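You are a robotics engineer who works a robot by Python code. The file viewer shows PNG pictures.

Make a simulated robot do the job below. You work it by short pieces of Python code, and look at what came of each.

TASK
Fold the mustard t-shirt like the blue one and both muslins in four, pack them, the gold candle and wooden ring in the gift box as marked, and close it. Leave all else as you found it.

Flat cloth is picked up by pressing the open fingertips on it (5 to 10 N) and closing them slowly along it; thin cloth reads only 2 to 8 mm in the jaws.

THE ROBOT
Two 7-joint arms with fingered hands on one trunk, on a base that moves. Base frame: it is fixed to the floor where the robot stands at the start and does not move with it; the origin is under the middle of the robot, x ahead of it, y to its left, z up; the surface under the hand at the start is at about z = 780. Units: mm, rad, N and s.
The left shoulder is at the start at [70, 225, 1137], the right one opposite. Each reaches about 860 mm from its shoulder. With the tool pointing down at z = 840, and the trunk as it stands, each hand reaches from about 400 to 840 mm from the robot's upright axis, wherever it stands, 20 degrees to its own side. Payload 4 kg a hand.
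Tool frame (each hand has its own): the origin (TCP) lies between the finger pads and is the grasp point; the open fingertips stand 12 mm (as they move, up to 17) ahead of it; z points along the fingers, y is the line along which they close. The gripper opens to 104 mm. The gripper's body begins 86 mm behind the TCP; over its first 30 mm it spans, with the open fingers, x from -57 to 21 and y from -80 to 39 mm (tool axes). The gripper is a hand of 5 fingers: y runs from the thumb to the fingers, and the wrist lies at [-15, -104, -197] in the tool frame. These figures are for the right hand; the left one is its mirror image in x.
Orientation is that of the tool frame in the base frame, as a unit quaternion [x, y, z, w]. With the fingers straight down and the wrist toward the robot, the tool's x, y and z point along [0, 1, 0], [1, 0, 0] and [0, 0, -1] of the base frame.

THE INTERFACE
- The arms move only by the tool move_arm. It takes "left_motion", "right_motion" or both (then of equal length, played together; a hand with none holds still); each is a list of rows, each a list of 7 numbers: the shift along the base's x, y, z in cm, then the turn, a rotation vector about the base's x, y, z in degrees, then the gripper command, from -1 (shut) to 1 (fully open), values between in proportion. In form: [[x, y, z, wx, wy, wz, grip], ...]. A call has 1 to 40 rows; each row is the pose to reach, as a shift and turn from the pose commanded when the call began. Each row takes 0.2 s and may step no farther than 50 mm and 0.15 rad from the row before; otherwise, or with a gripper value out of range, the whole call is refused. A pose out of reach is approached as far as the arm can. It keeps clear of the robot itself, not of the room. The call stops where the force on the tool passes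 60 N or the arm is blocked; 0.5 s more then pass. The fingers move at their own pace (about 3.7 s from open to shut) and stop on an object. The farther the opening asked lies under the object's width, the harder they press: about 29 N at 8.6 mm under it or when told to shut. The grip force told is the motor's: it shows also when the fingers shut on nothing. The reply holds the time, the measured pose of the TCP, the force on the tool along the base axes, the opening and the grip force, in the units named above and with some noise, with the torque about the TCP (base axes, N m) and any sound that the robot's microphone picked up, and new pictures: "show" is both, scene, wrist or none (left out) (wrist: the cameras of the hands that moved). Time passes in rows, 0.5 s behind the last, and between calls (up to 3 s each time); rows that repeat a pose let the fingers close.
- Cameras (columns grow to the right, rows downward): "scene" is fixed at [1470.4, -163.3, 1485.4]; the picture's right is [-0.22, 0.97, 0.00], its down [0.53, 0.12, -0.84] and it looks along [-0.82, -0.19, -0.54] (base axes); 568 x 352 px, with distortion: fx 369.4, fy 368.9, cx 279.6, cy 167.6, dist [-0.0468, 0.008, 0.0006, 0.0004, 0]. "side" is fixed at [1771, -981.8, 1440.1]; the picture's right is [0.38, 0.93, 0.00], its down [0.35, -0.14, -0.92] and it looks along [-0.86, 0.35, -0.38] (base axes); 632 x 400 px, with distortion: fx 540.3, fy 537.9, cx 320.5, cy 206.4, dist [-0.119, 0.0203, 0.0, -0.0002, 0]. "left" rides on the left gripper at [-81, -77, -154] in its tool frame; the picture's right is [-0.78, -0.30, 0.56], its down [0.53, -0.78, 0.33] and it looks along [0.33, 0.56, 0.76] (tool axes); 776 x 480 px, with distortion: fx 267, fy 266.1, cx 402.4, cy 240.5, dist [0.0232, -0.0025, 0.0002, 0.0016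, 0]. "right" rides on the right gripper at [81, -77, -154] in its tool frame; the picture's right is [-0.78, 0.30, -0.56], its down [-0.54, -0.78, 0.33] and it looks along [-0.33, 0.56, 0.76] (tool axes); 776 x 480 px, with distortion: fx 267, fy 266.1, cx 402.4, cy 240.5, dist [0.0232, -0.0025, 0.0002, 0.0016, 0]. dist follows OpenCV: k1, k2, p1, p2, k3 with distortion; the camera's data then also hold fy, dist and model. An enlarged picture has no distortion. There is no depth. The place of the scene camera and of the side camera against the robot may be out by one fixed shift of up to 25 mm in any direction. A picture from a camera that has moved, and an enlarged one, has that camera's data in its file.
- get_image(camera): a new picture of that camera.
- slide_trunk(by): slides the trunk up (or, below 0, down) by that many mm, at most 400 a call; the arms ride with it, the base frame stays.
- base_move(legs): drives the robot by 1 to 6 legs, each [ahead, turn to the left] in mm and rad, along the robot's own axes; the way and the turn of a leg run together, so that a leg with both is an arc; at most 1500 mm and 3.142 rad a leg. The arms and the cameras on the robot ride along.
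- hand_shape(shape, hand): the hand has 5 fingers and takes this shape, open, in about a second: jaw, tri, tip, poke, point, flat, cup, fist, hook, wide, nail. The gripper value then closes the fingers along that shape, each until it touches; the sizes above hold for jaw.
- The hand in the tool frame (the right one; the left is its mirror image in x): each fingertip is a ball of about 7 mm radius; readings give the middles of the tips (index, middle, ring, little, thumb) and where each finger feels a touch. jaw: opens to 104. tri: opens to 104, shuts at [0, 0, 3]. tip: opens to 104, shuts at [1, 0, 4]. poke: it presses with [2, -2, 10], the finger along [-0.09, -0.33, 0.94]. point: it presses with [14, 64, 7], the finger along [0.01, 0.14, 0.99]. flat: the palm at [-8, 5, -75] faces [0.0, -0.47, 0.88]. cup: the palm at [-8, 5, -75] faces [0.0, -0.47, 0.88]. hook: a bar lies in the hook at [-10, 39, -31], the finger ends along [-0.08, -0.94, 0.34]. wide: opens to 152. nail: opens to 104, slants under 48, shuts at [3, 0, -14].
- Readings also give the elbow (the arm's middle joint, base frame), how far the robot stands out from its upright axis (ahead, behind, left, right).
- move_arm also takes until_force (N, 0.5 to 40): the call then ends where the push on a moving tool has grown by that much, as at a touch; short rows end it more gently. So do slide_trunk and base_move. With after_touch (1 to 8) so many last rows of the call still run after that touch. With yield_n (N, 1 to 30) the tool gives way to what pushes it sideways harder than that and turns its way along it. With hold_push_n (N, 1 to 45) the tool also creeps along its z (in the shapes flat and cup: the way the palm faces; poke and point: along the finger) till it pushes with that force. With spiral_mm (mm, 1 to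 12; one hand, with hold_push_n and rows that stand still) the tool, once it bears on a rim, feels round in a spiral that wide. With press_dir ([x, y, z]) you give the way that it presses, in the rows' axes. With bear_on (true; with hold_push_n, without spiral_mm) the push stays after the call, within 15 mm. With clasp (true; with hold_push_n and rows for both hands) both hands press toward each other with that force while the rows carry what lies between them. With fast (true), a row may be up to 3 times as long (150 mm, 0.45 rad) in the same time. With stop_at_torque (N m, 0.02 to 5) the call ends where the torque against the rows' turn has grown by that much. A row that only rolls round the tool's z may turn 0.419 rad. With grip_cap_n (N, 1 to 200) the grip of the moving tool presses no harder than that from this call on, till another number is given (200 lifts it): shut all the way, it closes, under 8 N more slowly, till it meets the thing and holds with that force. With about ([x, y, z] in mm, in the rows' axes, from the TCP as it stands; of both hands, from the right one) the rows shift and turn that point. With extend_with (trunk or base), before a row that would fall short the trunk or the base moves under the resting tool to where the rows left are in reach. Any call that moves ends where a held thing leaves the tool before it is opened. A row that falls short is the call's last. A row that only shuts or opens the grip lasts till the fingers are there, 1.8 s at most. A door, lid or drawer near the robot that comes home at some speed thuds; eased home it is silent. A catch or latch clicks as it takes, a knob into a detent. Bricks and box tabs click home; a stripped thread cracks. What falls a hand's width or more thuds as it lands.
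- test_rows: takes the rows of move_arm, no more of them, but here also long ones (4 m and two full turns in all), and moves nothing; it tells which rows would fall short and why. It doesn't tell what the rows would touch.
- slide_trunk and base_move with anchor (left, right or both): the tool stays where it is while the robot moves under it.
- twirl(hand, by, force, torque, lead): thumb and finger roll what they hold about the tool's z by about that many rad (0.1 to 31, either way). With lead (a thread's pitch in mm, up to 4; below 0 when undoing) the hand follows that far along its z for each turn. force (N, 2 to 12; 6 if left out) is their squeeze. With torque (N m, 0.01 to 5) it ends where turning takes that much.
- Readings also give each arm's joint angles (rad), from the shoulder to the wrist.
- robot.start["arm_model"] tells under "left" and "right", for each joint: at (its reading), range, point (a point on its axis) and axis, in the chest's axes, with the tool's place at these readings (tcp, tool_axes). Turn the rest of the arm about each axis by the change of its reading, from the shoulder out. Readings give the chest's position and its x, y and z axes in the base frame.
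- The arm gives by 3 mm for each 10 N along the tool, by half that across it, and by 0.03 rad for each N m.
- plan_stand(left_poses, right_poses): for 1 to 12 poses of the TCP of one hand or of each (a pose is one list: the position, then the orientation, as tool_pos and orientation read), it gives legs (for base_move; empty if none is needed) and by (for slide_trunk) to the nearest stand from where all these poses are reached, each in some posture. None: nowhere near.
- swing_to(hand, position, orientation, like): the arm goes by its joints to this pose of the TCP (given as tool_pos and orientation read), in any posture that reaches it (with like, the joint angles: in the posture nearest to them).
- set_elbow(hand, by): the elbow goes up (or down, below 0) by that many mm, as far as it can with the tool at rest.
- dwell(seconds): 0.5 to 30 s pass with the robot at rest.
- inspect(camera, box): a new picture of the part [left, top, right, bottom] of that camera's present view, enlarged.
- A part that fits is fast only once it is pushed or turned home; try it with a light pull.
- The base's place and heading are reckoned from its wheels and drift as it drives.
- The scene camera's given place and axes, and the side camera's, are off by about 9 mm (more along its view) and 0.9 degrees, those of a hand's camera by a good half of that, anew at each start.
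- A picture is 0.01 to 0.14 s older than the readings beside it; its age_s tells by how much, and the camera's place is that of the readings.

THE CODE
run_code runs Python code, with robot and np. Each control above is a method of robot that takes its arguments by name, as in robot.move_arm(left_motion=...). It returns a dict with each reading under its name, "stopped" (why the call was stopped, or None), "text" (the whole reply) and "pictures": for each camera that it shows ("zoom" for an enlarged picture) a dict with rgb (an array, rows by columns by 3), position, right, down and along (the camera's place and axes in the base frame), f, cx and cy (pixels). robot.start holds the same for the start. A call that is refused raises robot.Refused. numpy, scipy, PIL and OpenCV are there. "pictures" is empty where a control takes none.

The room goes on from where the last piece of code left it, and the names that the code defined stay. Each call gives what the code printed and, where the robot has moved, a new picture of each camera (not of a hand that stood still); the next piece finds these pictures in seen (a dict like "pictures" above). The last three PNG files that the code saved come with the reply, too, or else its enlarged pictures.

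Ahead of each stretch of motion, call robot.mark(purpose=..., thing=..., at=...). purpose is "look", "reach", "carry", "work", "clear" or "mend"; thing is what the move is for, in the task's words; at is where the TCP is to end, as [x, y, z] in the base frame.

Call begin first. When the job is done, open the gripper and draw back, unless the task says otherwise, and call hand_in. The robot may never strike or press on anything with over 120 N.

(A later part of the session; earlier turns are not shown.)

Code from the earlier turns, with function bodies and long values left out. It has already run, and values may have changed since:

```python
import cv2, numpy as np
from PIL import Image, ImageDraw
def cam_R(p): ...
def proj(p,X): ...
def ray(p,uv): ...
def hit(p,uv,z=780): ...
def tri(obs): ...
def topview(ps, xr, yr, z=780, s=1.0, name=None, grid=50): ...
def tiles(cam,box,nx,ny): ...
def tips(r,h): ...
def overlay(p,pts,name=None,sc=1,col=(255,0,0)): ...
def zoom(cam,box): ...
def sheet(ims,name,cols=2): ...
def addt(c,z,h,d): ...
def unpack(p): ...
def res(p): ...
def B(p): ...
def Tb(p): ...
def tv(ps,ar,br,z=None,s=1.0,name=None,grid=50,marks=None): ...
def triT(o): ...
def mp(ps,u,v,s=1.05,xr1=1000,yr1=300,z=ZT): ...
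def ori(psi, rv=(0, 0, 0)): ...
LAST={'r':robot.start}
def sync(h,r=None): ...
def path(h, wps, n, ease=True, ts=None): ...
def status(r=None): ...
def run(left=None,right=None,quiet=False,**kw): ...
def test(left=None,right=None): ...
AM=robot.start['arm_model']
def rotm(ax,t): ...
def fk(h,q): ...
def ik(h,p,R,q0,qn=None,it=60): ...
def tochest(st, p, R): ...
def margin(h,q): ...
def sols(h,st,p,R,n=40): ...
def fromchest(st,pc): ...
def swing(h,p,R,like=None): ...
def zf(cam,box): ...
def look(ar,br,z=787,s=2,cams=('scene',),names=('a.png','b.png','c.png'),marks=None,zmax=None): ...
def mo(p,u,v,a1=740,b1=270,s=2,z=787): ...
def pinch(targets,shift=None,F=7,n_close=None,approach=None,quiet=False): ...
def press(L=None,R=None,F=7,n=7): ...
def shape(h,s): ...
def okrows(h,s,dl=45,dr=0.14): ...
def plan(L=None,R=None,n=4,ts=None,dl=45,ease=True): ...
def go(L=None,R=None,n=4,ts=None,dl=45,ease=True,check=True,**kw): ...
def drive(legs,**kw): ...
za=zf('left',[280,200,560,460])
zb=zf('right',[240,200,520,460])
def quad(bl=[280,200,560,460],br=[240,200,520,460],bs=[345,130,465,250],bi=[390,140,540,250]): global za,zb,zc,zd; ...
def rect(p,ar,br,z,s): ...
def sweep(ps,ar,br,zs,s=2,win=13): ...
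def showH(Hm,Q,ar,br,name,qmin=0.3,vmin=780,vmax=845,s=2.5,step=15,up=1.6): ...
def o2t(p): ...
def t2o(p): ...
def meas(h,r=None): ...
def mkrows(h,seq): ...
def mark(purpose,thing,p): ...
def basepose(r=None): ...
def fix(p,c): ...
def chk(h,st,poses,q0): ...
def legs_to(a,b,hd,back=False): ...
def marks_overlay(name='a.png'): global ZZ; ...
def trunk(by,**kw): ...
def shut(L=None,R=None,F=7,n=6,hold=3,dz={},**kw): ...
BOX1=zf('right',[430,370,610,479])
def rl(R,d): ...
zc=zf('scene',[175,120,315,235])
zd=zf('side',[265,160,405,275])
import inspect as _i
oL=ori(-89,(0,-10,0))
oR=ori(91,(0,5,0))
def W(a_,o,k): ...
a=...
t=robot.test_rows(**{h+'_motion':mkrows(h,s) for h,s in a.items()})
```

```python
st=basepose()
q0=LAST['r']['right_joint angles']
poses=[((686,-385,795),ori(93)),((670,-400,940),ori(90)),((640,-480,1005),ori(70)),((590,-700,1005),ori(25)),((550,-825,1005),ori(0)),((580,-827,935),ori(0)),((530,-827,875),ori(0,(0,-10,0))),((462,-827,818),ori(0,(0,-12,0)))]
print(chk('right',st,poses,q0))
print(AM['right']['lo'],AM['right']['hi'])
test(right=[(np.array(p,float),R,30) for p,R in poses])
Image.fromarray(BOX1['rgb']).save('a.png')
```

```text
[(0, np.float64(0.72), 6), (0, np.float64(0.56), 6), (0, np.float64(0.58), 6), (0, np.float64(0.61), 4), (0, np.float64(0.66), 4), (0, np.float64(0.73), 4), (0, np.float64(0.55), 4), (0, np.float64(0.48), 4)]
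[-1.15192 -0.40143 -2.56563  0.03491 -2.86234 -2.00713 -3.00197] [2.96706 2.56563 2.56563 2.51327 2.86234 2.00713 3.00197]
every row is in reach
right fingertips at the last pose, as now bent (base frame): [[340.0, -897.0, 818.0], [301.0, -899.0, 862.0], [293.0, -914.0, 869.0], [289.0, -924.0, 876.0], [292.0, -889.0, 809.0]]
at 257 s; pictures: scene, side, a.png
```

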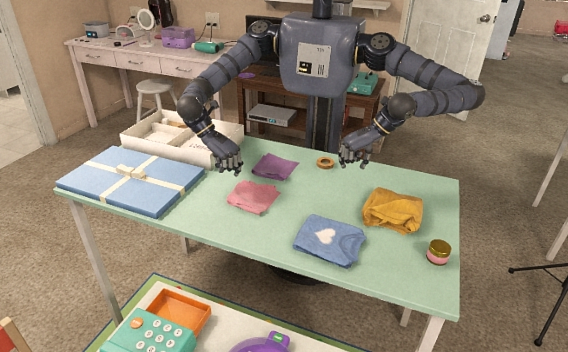

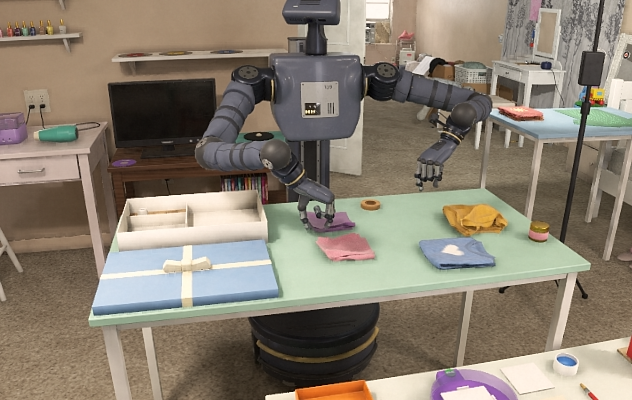

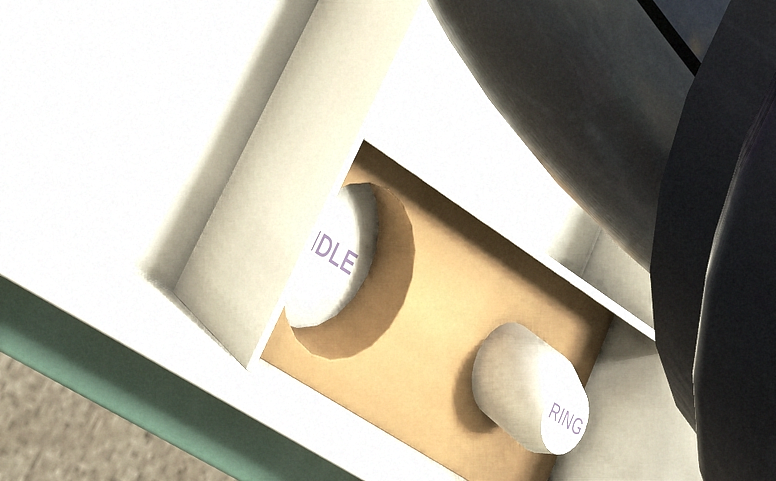

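```python
mark('reach','pink muslin',(684,-387,796))
o=ori(94)
r=go(R=[((687,-392,828),o,32),((686,-387,802),o,32)],n=5,quiet=True)
r=press(None,True,F=8,n=6);status()
quad(bl=[320,80,480,210],br=[280,190,480,380],bs=[220,170,290,220],bi=[305,220,385,270])
```

```text
t 259.9 stopped: None
left [561.4 -60.1 898.6] y [ 0.34 -0.94 -0.  ] z [ 0.01  0.   -1.  ] F [-0.2  0.1 -0.6] open 39.7 grip 0.1 err [ 1.4 -0.1 -1.4] elb [ 286.  222. 1068.]
right [ 684.1 -386.7  793.2] y [-0.07  1.    0.  ] z [-0.  0. -1.] F [0.  0.9 7.4] open 32.5 grip 0.0 err [-1.9  0.3  0. ] elb [ 433. -636.  968.]
at 260 s; pictures: scene, right, side, a.png
```

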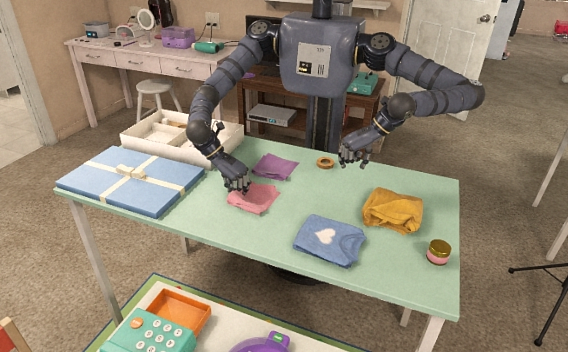

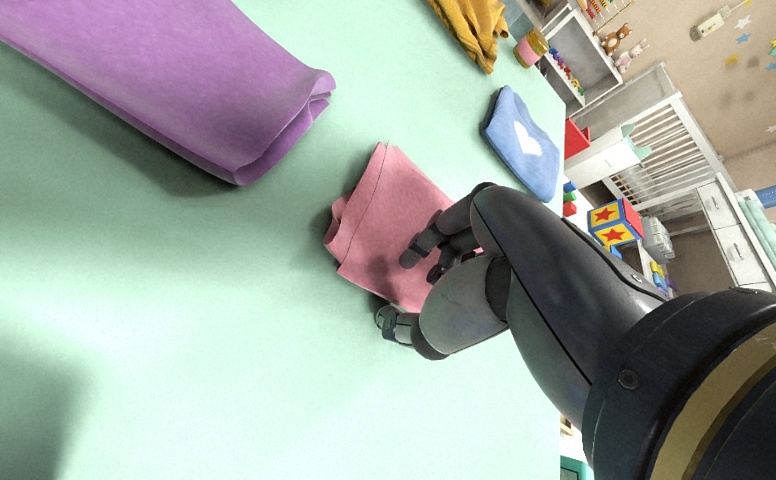

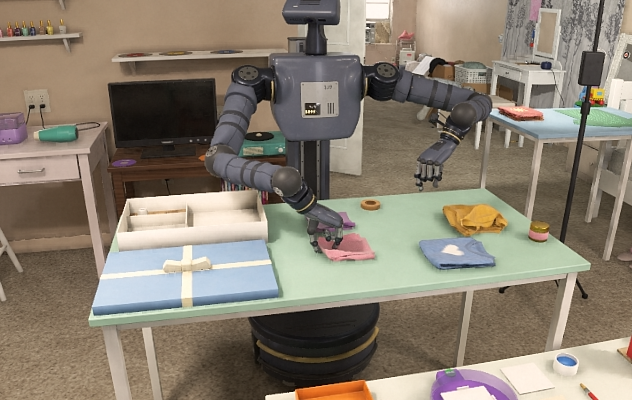

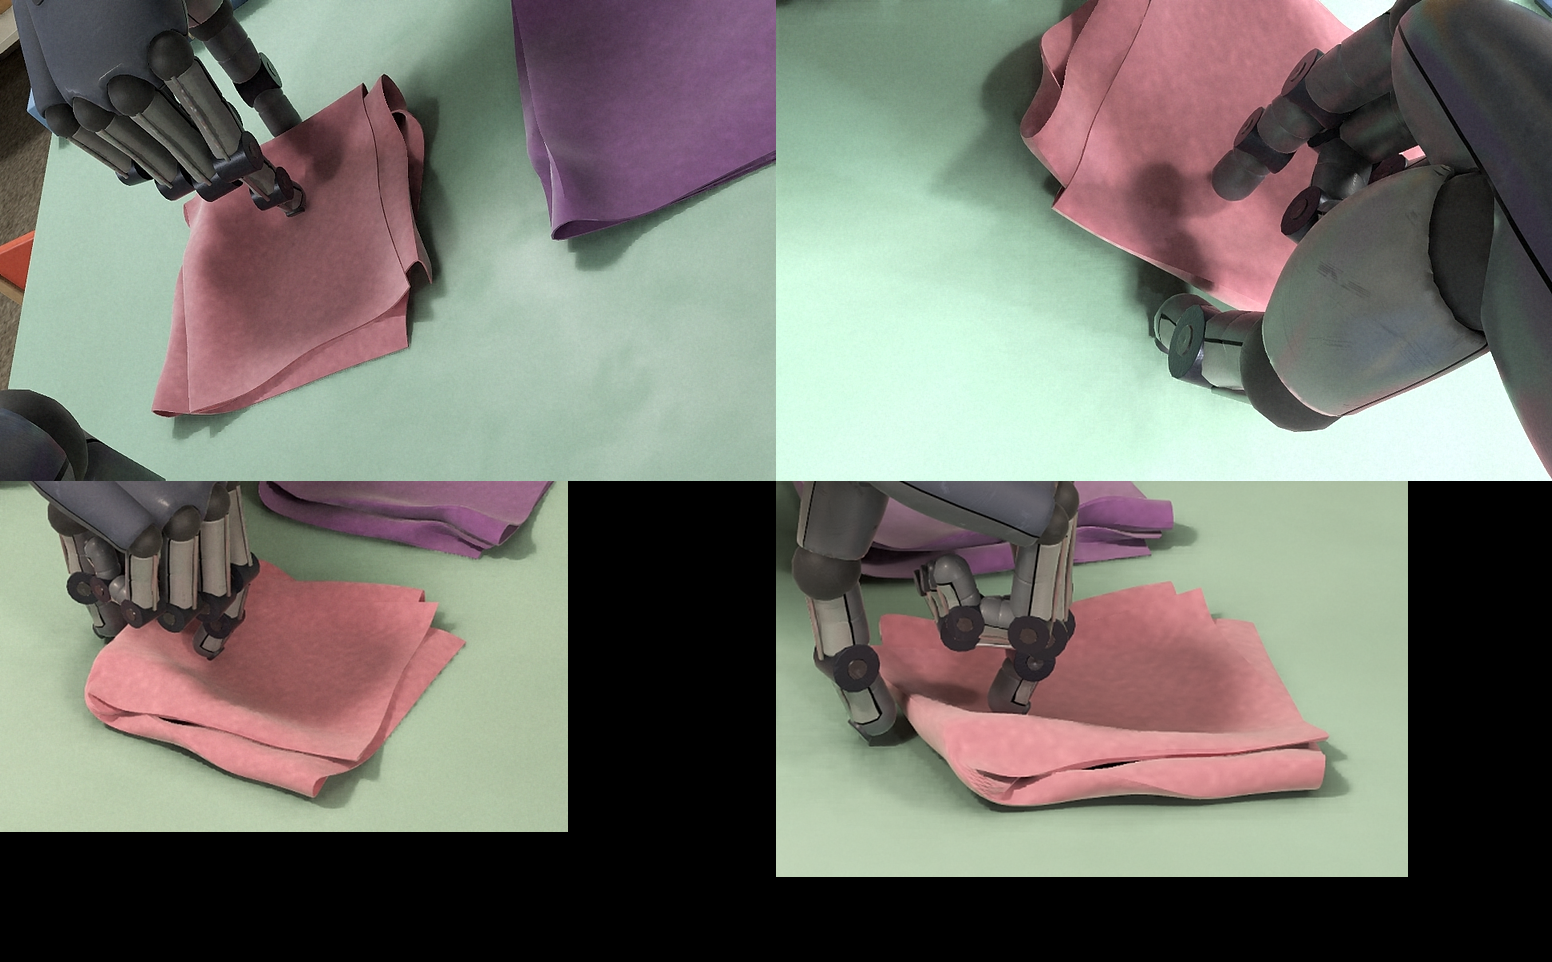

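```python
mark('reach','pink muslin',(685,-380,793))
r=shut(None,(-0.5,7,0),F=8,n=8,grip_cap_n=14)
quad(bl=[320,80,480,210],br=[280,190,480,380],bs=[220,170,290,220],bi=[305,220,385,270])
```

```text
t 263.3 stopped: None
left [561.3 -59.9 899.1] y [ 0.34 -0.94 -0.  ] z [ 0.01  0.   -1.  ] F [-0.2  0.2 -0.6] open 39.7 grip 0.1 err [ 1.3  0.1 -0.9] elb [ 286.  222. 1068.]
right [ 684.3 -380.7  792. ] y [-0.07  1.    0.  ] z [ 0.  0. -1.] F [3.1 1.  7. ] open 9.8 grip 13.9 err [-1.2 -0.7  2.8] elb [ 434. -633.  967.]
at 263 s; pictures: scene, right, side, a.png
```

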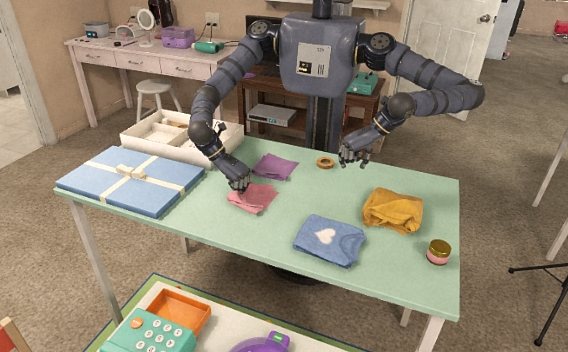

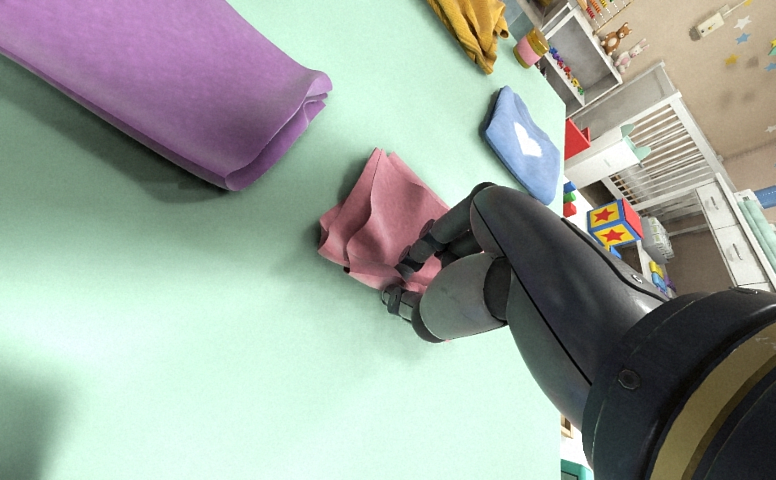

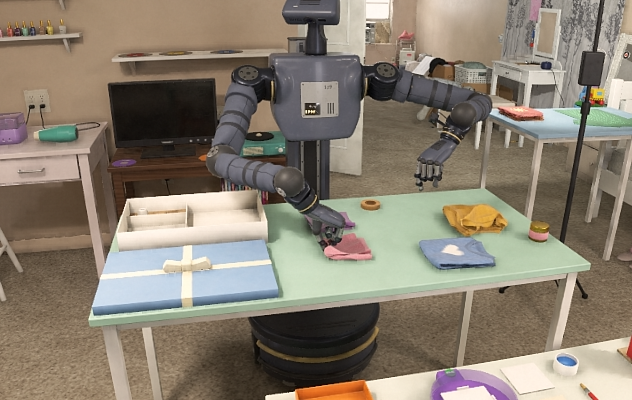

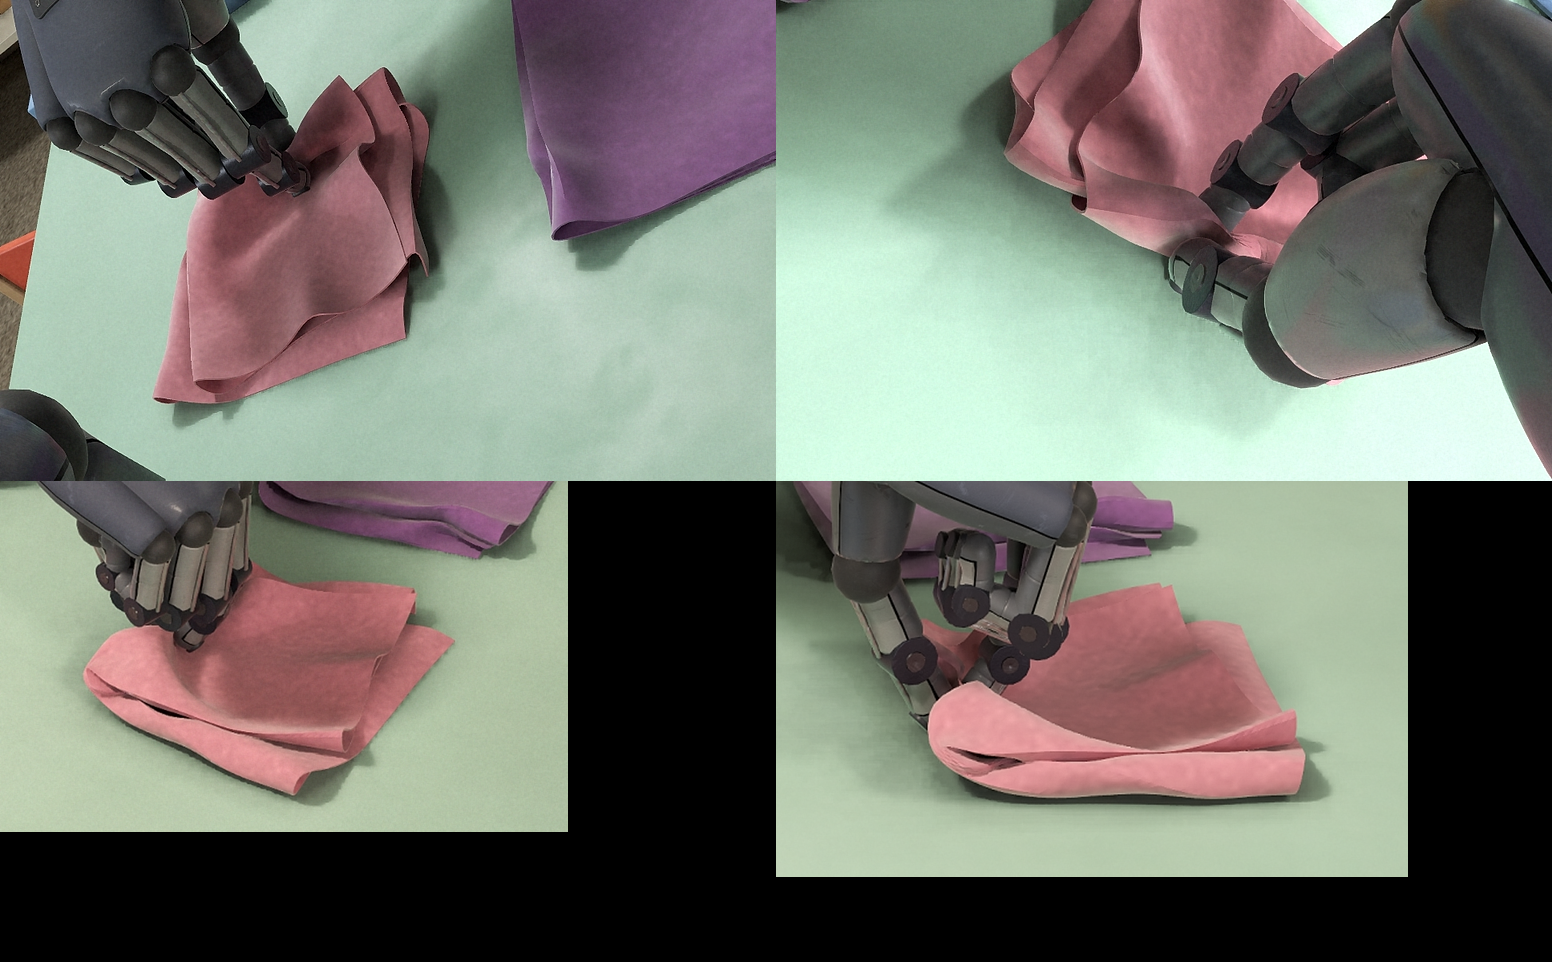

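```python
mark('carry','pink muslin',(675,-385,950))
r=go(R=[((685,-378,825),ori(94),None),((683,-372,885),ori(93),None),((675,-385,950),ori(88),None)],n=9,ts=[1.5,3,4.5])
quad(bl=[320,20,480,210],br=[240,150,480,380],bs=[215,130,305,215],bi=[295,180,395,265])
```

```text
t 265.4 stopped: None
left [561.8 -60.  898.8] y [ 0.34 -0.94 -0.  ] z [ 0.01  0.   -1.  ] F [-0.2 -0.1 -0.4] open 39.7 grip 0.0 err [ 1.8  0.  -1.2] elb [ 286.  222. 1068.]
right [ 672.5 -385.2  948.8] y [0.03 1.   0.  ] z [-0.  0. -1.] F [-0.  -0.5  0.2] open 9.4 grip 14.0 err [-2.5 -0.2 -1.2] elb [ 453. -655. 1020.]
at 266 s; pictures: scene, right, side, a.png
```

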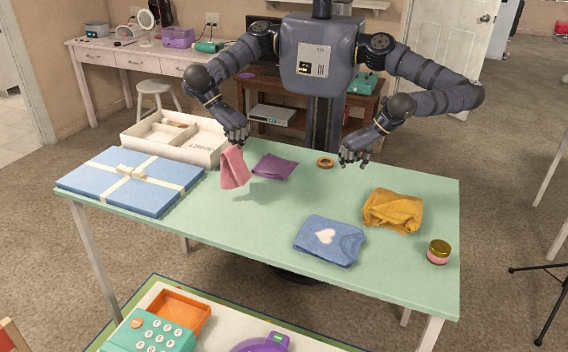

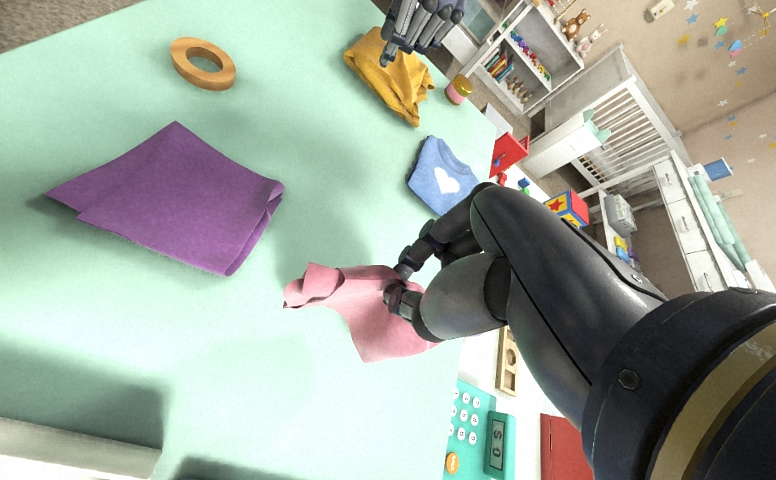

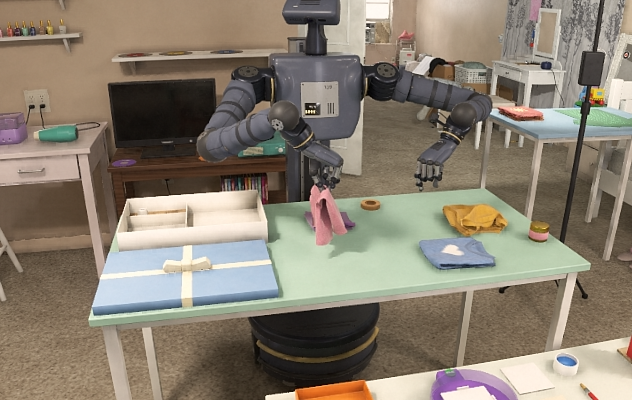

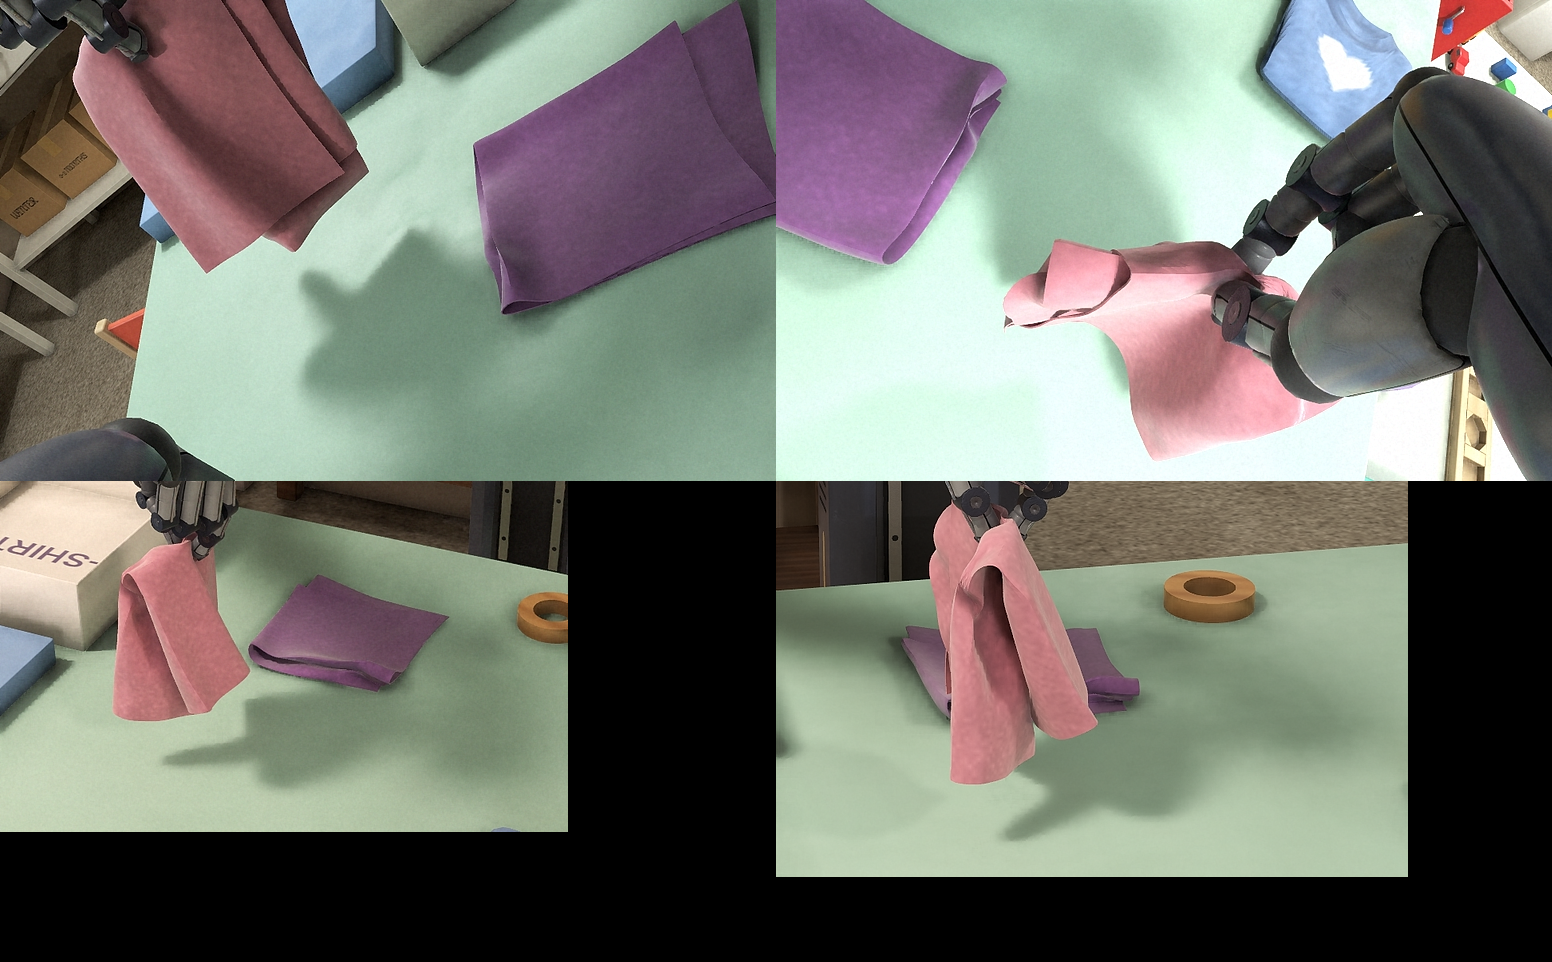

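```python
print(triT([(zc,(114,235)),(zd,(175,301))]))
print(triT([(zc,(250,194)),(zd,(321,243))]))
print(triT([(zc,(208,232)),(zd,(286,259))]))
print(triT([(za,(207,273)),(zd,(321,243))]))
print(triT([(zb,(1156-776,460)),(zd,(175,301))]))
quad(bl=[300,0,440,140],br=[260,230,460,380],bs=[210,135,265,200],bi=[295,178,365,255])
```

```text
(array([ 722.6, -423.9,  826.3]), [array([-0. , -0.3]), array([0.2, 0.4])])
(array([ 674.9, -334.7,  842.5]), [array([ 1.3, 15.6]), array([ -8. , -18.8])])
(array([ 702.1, -356.8,  834.9]), [array([-0.1, -1. ]), array([0.6, 1.2])])
(array([ 717.5, -342.1,  851.3]), [array([0. , 0.9]), array([-0.7, -0.6])])
(array([ 719.5, -427.3,  824.5]), [array([ 4.4, -8. ]), array([-7.3,  1.4])])
at 267 s; pictures: a.png
```

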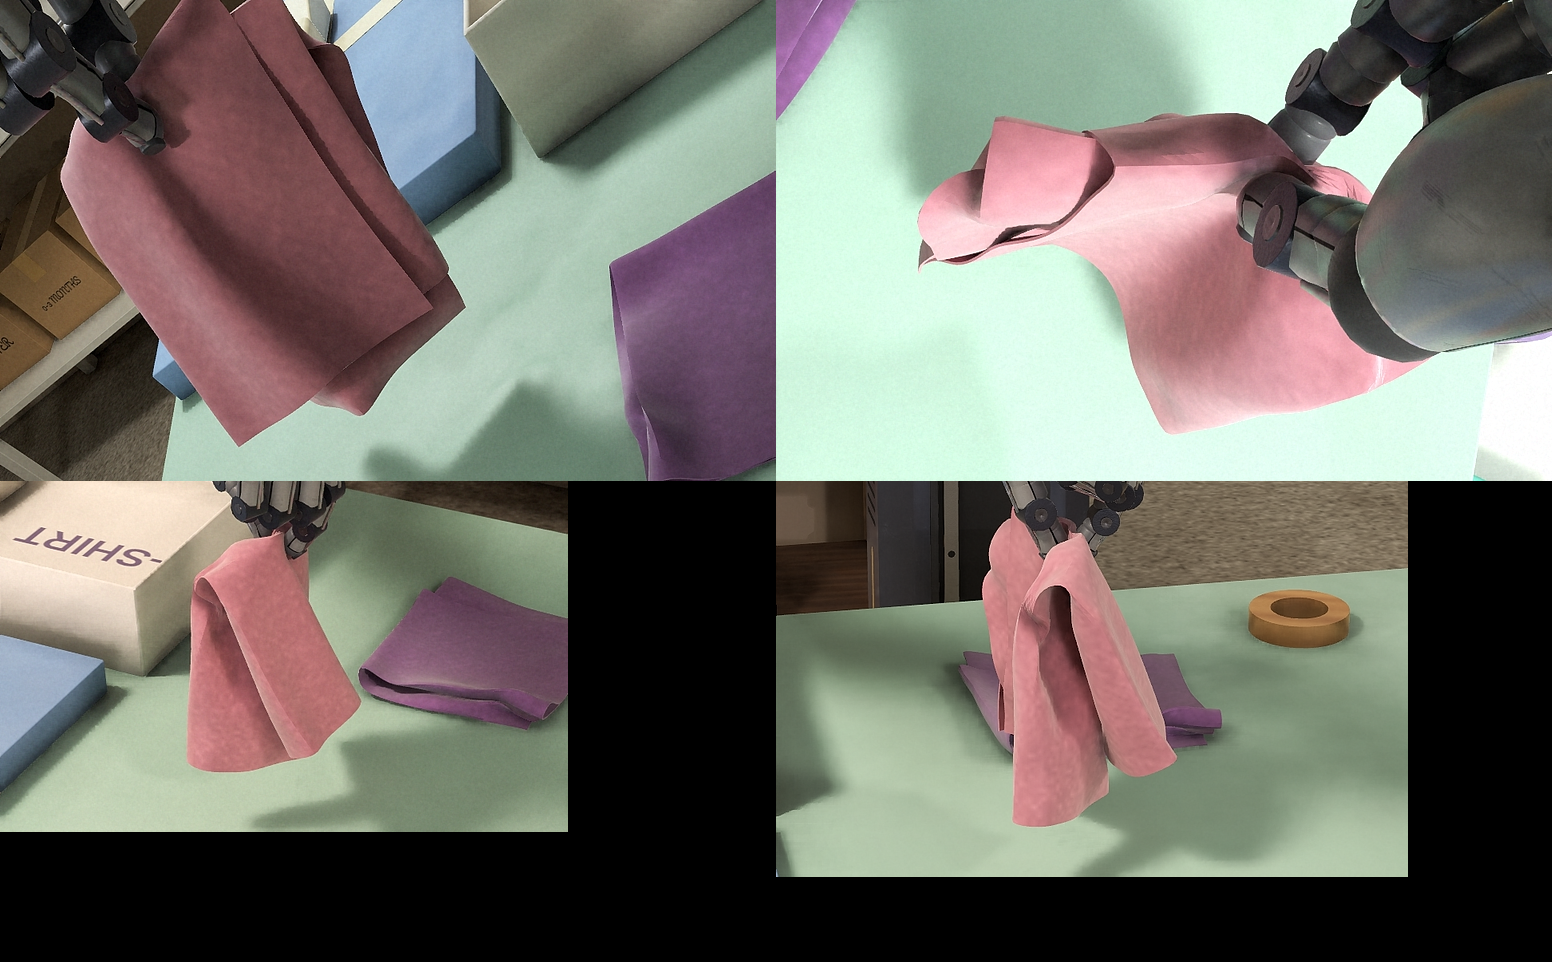

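```python
mark('carry','pink muslin',(645,-827,938))
r=go(R=[((675,-480,985),ori(70),None),((672,-680,988),ori(28),None),((668,-800,965),ori(4),None),((648,-827,938),ori(0),None)],n=18,ts=[1.3,3,4.4,5.4])
quad(bl=[280,0,440,140],br=[200,150,520,420],bs=[105,95,215,185],bi=[100,170,230,270])
```

```text
t 272.1 stopped: None
left [561.7 -60.1 898.9] y [ 0.34 -0.94 -0.  ] z [ 0.01  0.   -1.  ] F [-0.2 -0.1 -0.3] open 39.7 grip 0.0 err [ 1.7 -0.1 -1.1] elb [ 286.  222. 1068.]
right [ 645.9 -827.5  936.8] y [ 1. -0. -0.] z [-0. -0. -1.] F [0.7 1.6 2.3] open 9.4 grip 14.8 err [-2.1 -0.5 -1.2] elb [ 237. -848. 1077.]
at 272 s; pictures: scene, right, side, a.png
```

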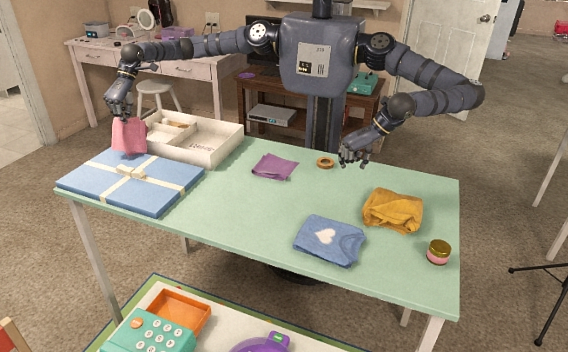

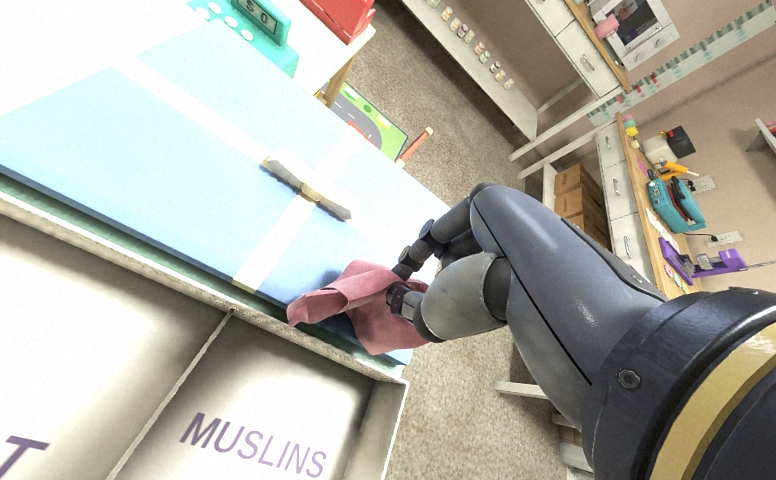

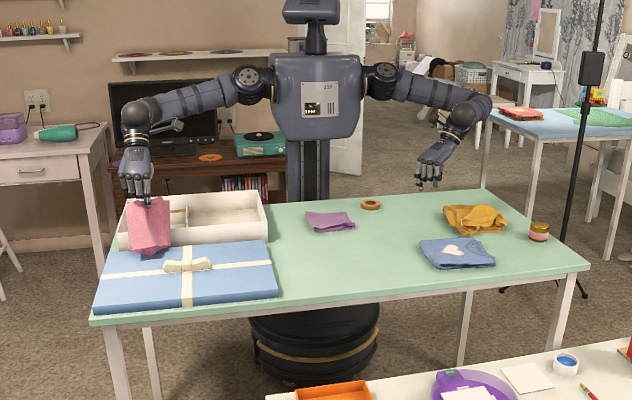

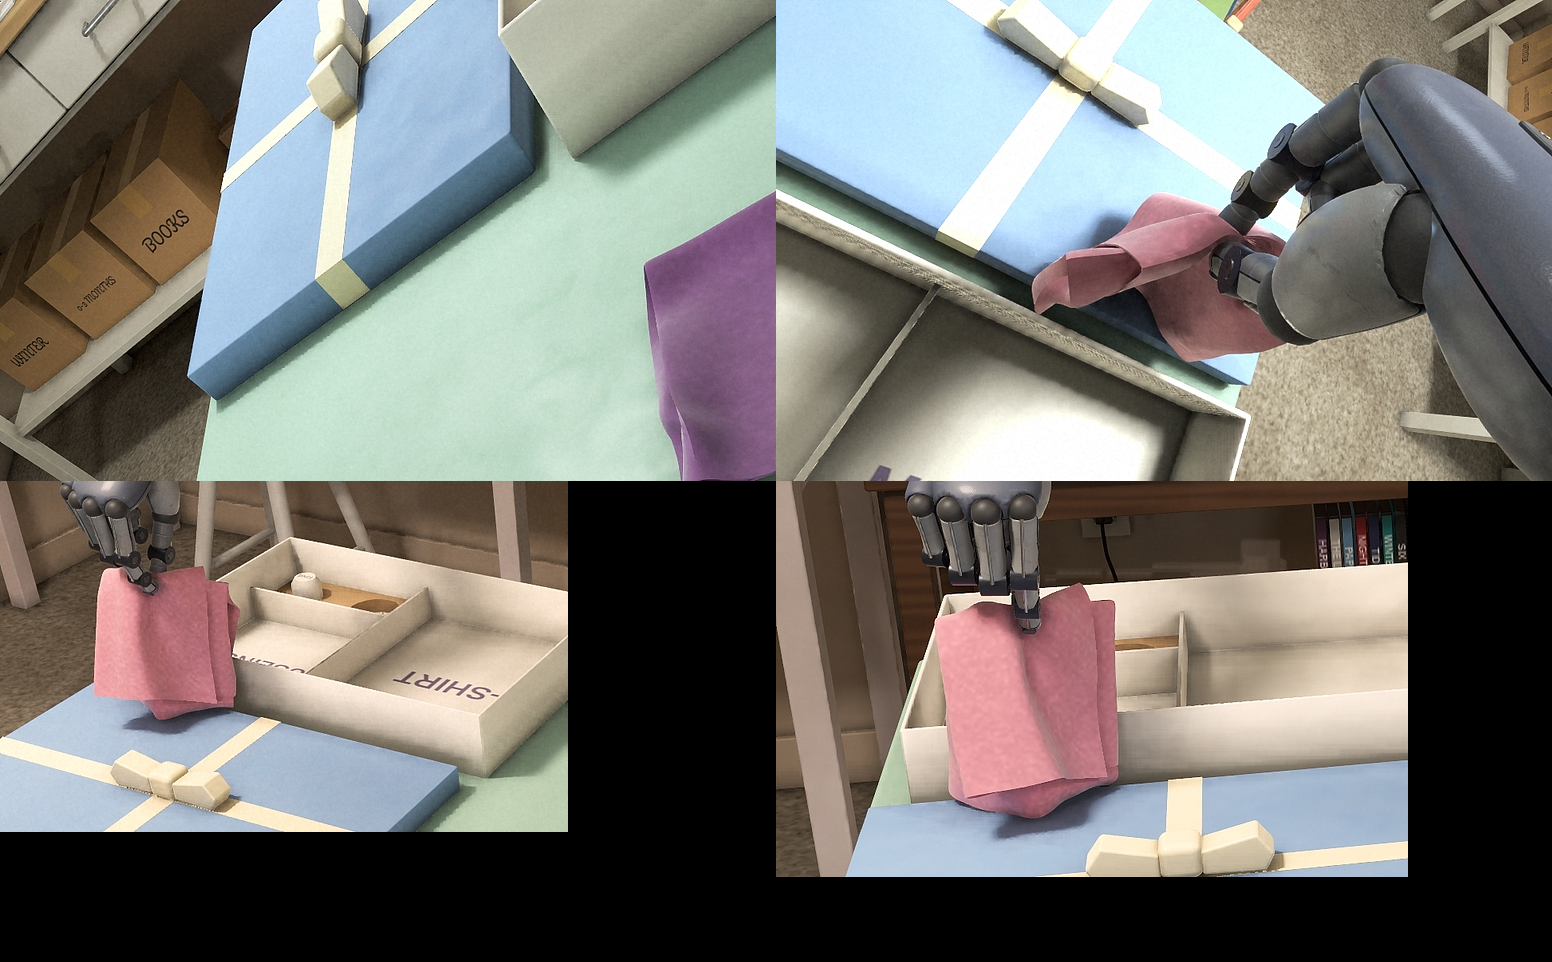

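```python
BOW1=zf('right',[240,130,380,240]);BOW1f=fix(robot.get_image(camera='right')['pictures']['right'],'right')
mark('carry','pink muslin',(458,-827,830))
r=go(R=[((600,-827,925),None,None),((540,-827,897),None,None),((492,-827,862),None,None),((457,-827,832),None,None)],n=15)
quad(bl=[280,0,440,140],br=[200,120,560,420],bs=[115,95,195,160],bi=[105,175,215,255])
```

```text
t 276.2 stopped: None
left [561.8 -60.1 898.8] y [ 0.34 -0.94 -0.  ] z [ 0.01  0.   -1.  ] F [-0.   0.1 -0.3] open 39.7 grip 0.1 err [ 1.8 -0.1 -1.2] elb [ 286.  222. 1068.]
right [ 454.6 -827.2  830.8] y [ 1. -0. -0.] z [-0. -0. -1.] F [0.6 2.3 0.6] open 9.3 grip 13.5 err [-2.4 -0.2 -1.2] elb [ 128. -840. 1245.]
at 276 s; pictures: scene, right, side, a.png
```

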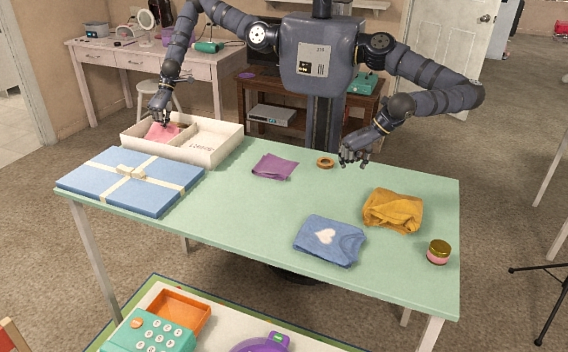

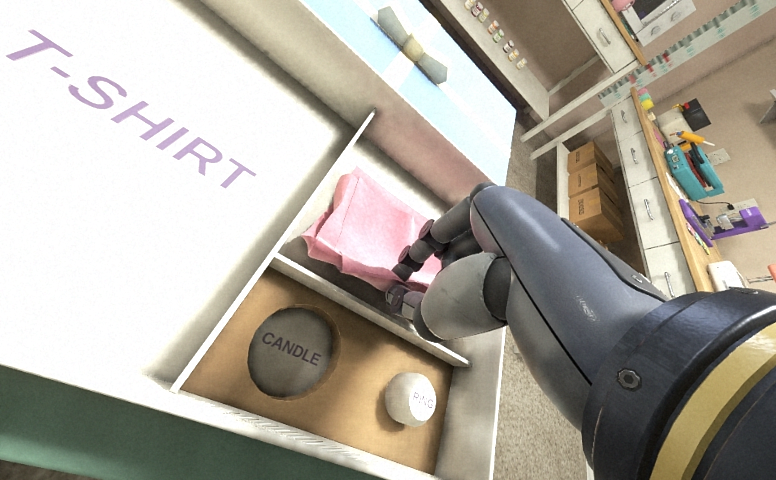

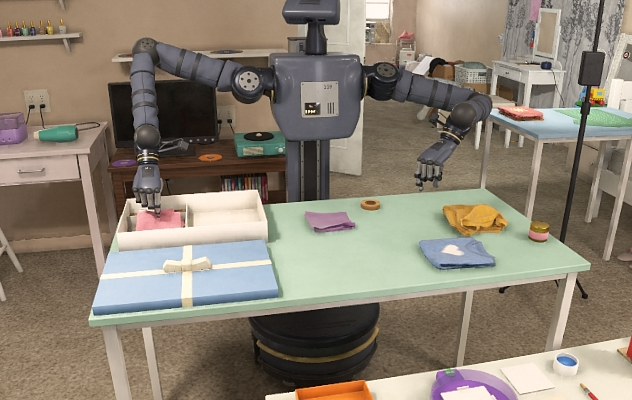

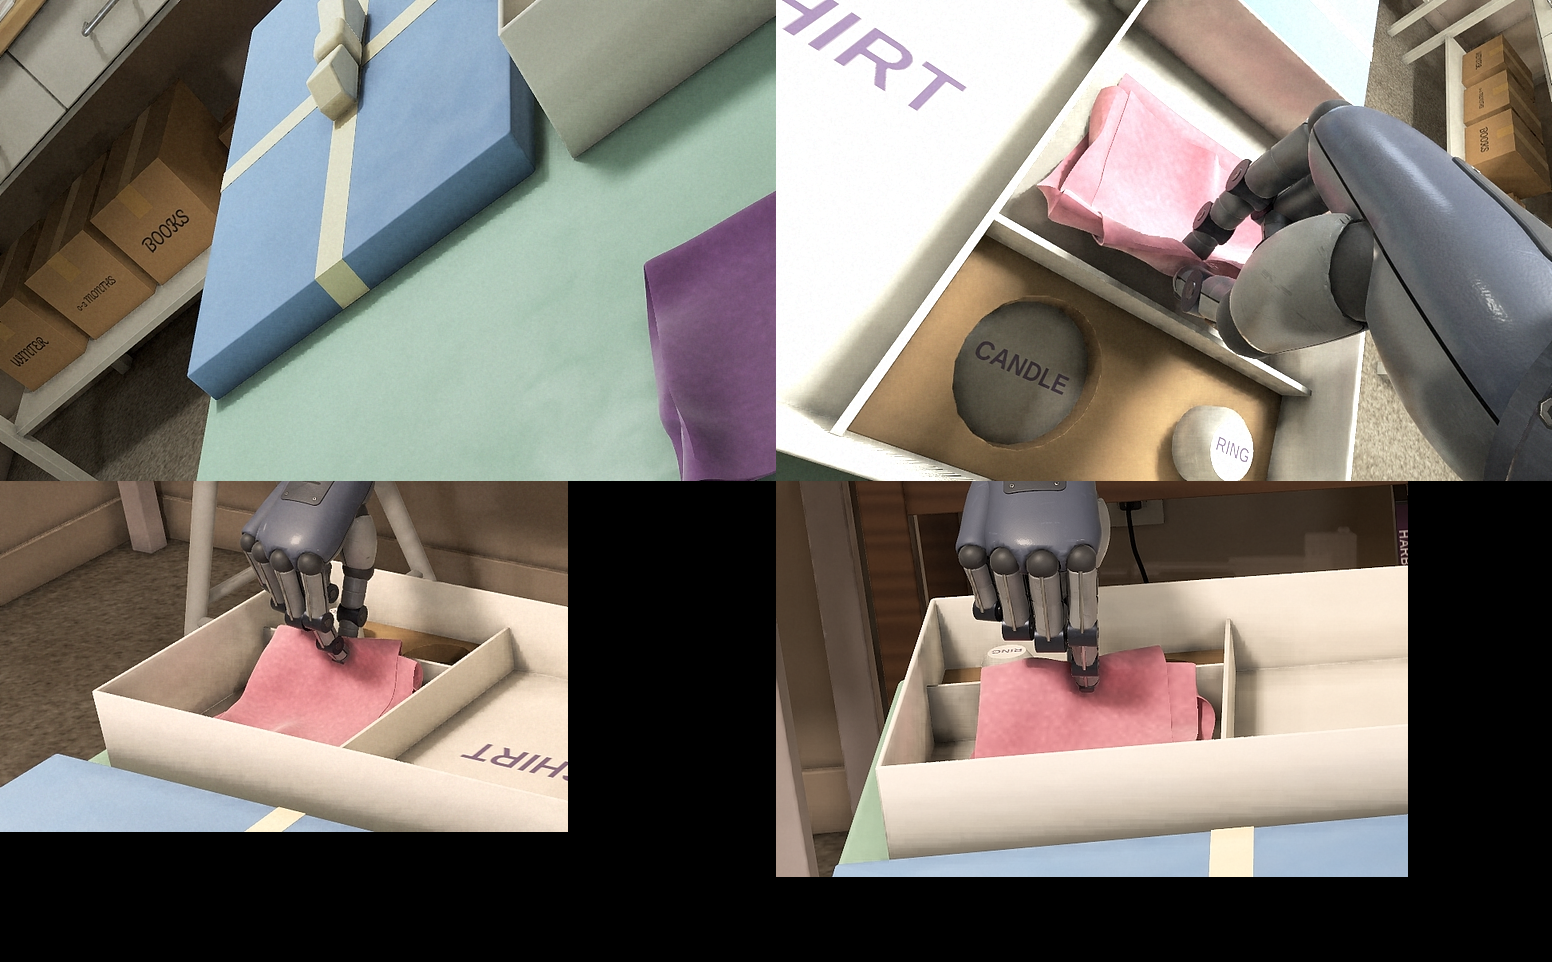

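```python
BOX2=zf('right',[220,280,460,440]);BOX2f=fix(robot.get_image(camera='right')['pictures']['right'],'right')
Image.fromarray(BOX2['rgb']).save('a.png')
tv([BOX2f],(340,620),(-930,-720),z=788,s=3,name='b.png')
tv([BOX2f],(340,620),(-930,-720),z=819,s=3,name='c.png')
```

```text
at 276 s; pictures: a.png, b.png, c.png
```

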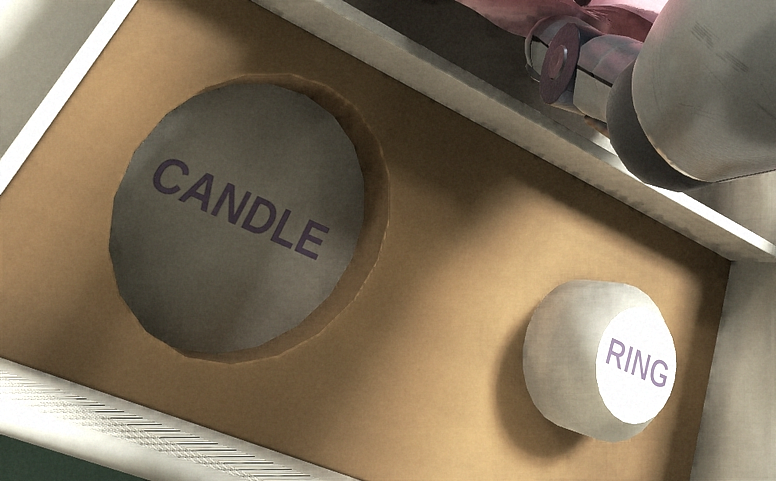

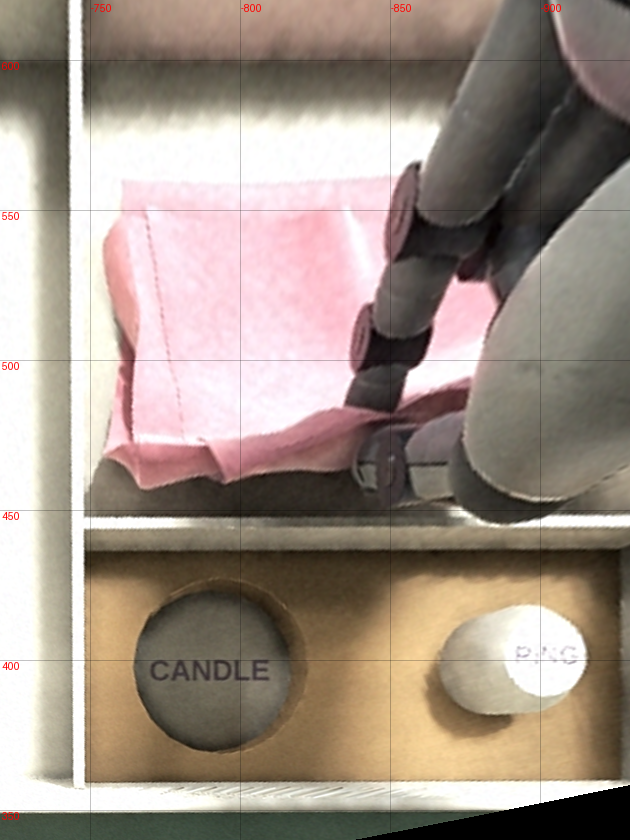

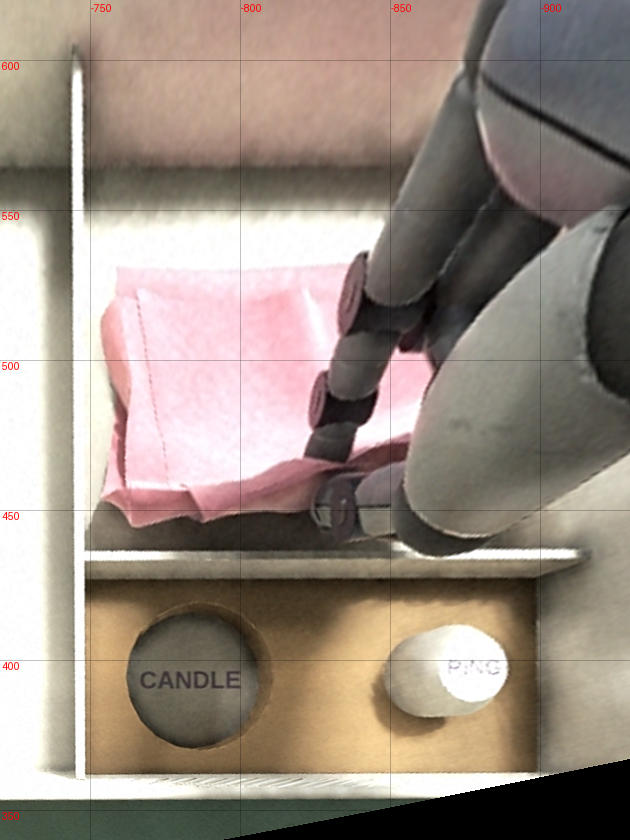

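```python
mark('carry','pink muslin',(472,-831,808))
r=go(R=[((462,-829,818),None,None),((473,-831,807),None,None)],n=5)
quad(bl=[280,0,440,140],br=[240,120,520,380],bs=[115,95,195,160],bi=[105,175,215,255])
tv([fix(robot.get_image(camera='right')['pictures']['right'],'right')],(420,620),(-930,-720),z=788,s=3,name='b.png')
```

```text
t 277.5 stopped: None
left [561.9 -60.1 898.8] y [ 0.34 -0.94 -0.  ] z [ 0.01  0.   -1.  ] F [ 0.   0.  -0.4] open 39.7 grip 0.0 err [ 1.9 -0.1 -1.2] elb [ 286.  222. 1068.]
right [ 470.8 -831.2  805. ] y [ 1.  0. -0.] z [-0. -0. -1.] F [-0.7  1.6  2.9] open 9.4 grip 13.8 err [-2.2 -0.2 -2. ] elb [ 139. -851. 1214.]
at 278 s; pictures: scene, right, side, a.png, b.png
```

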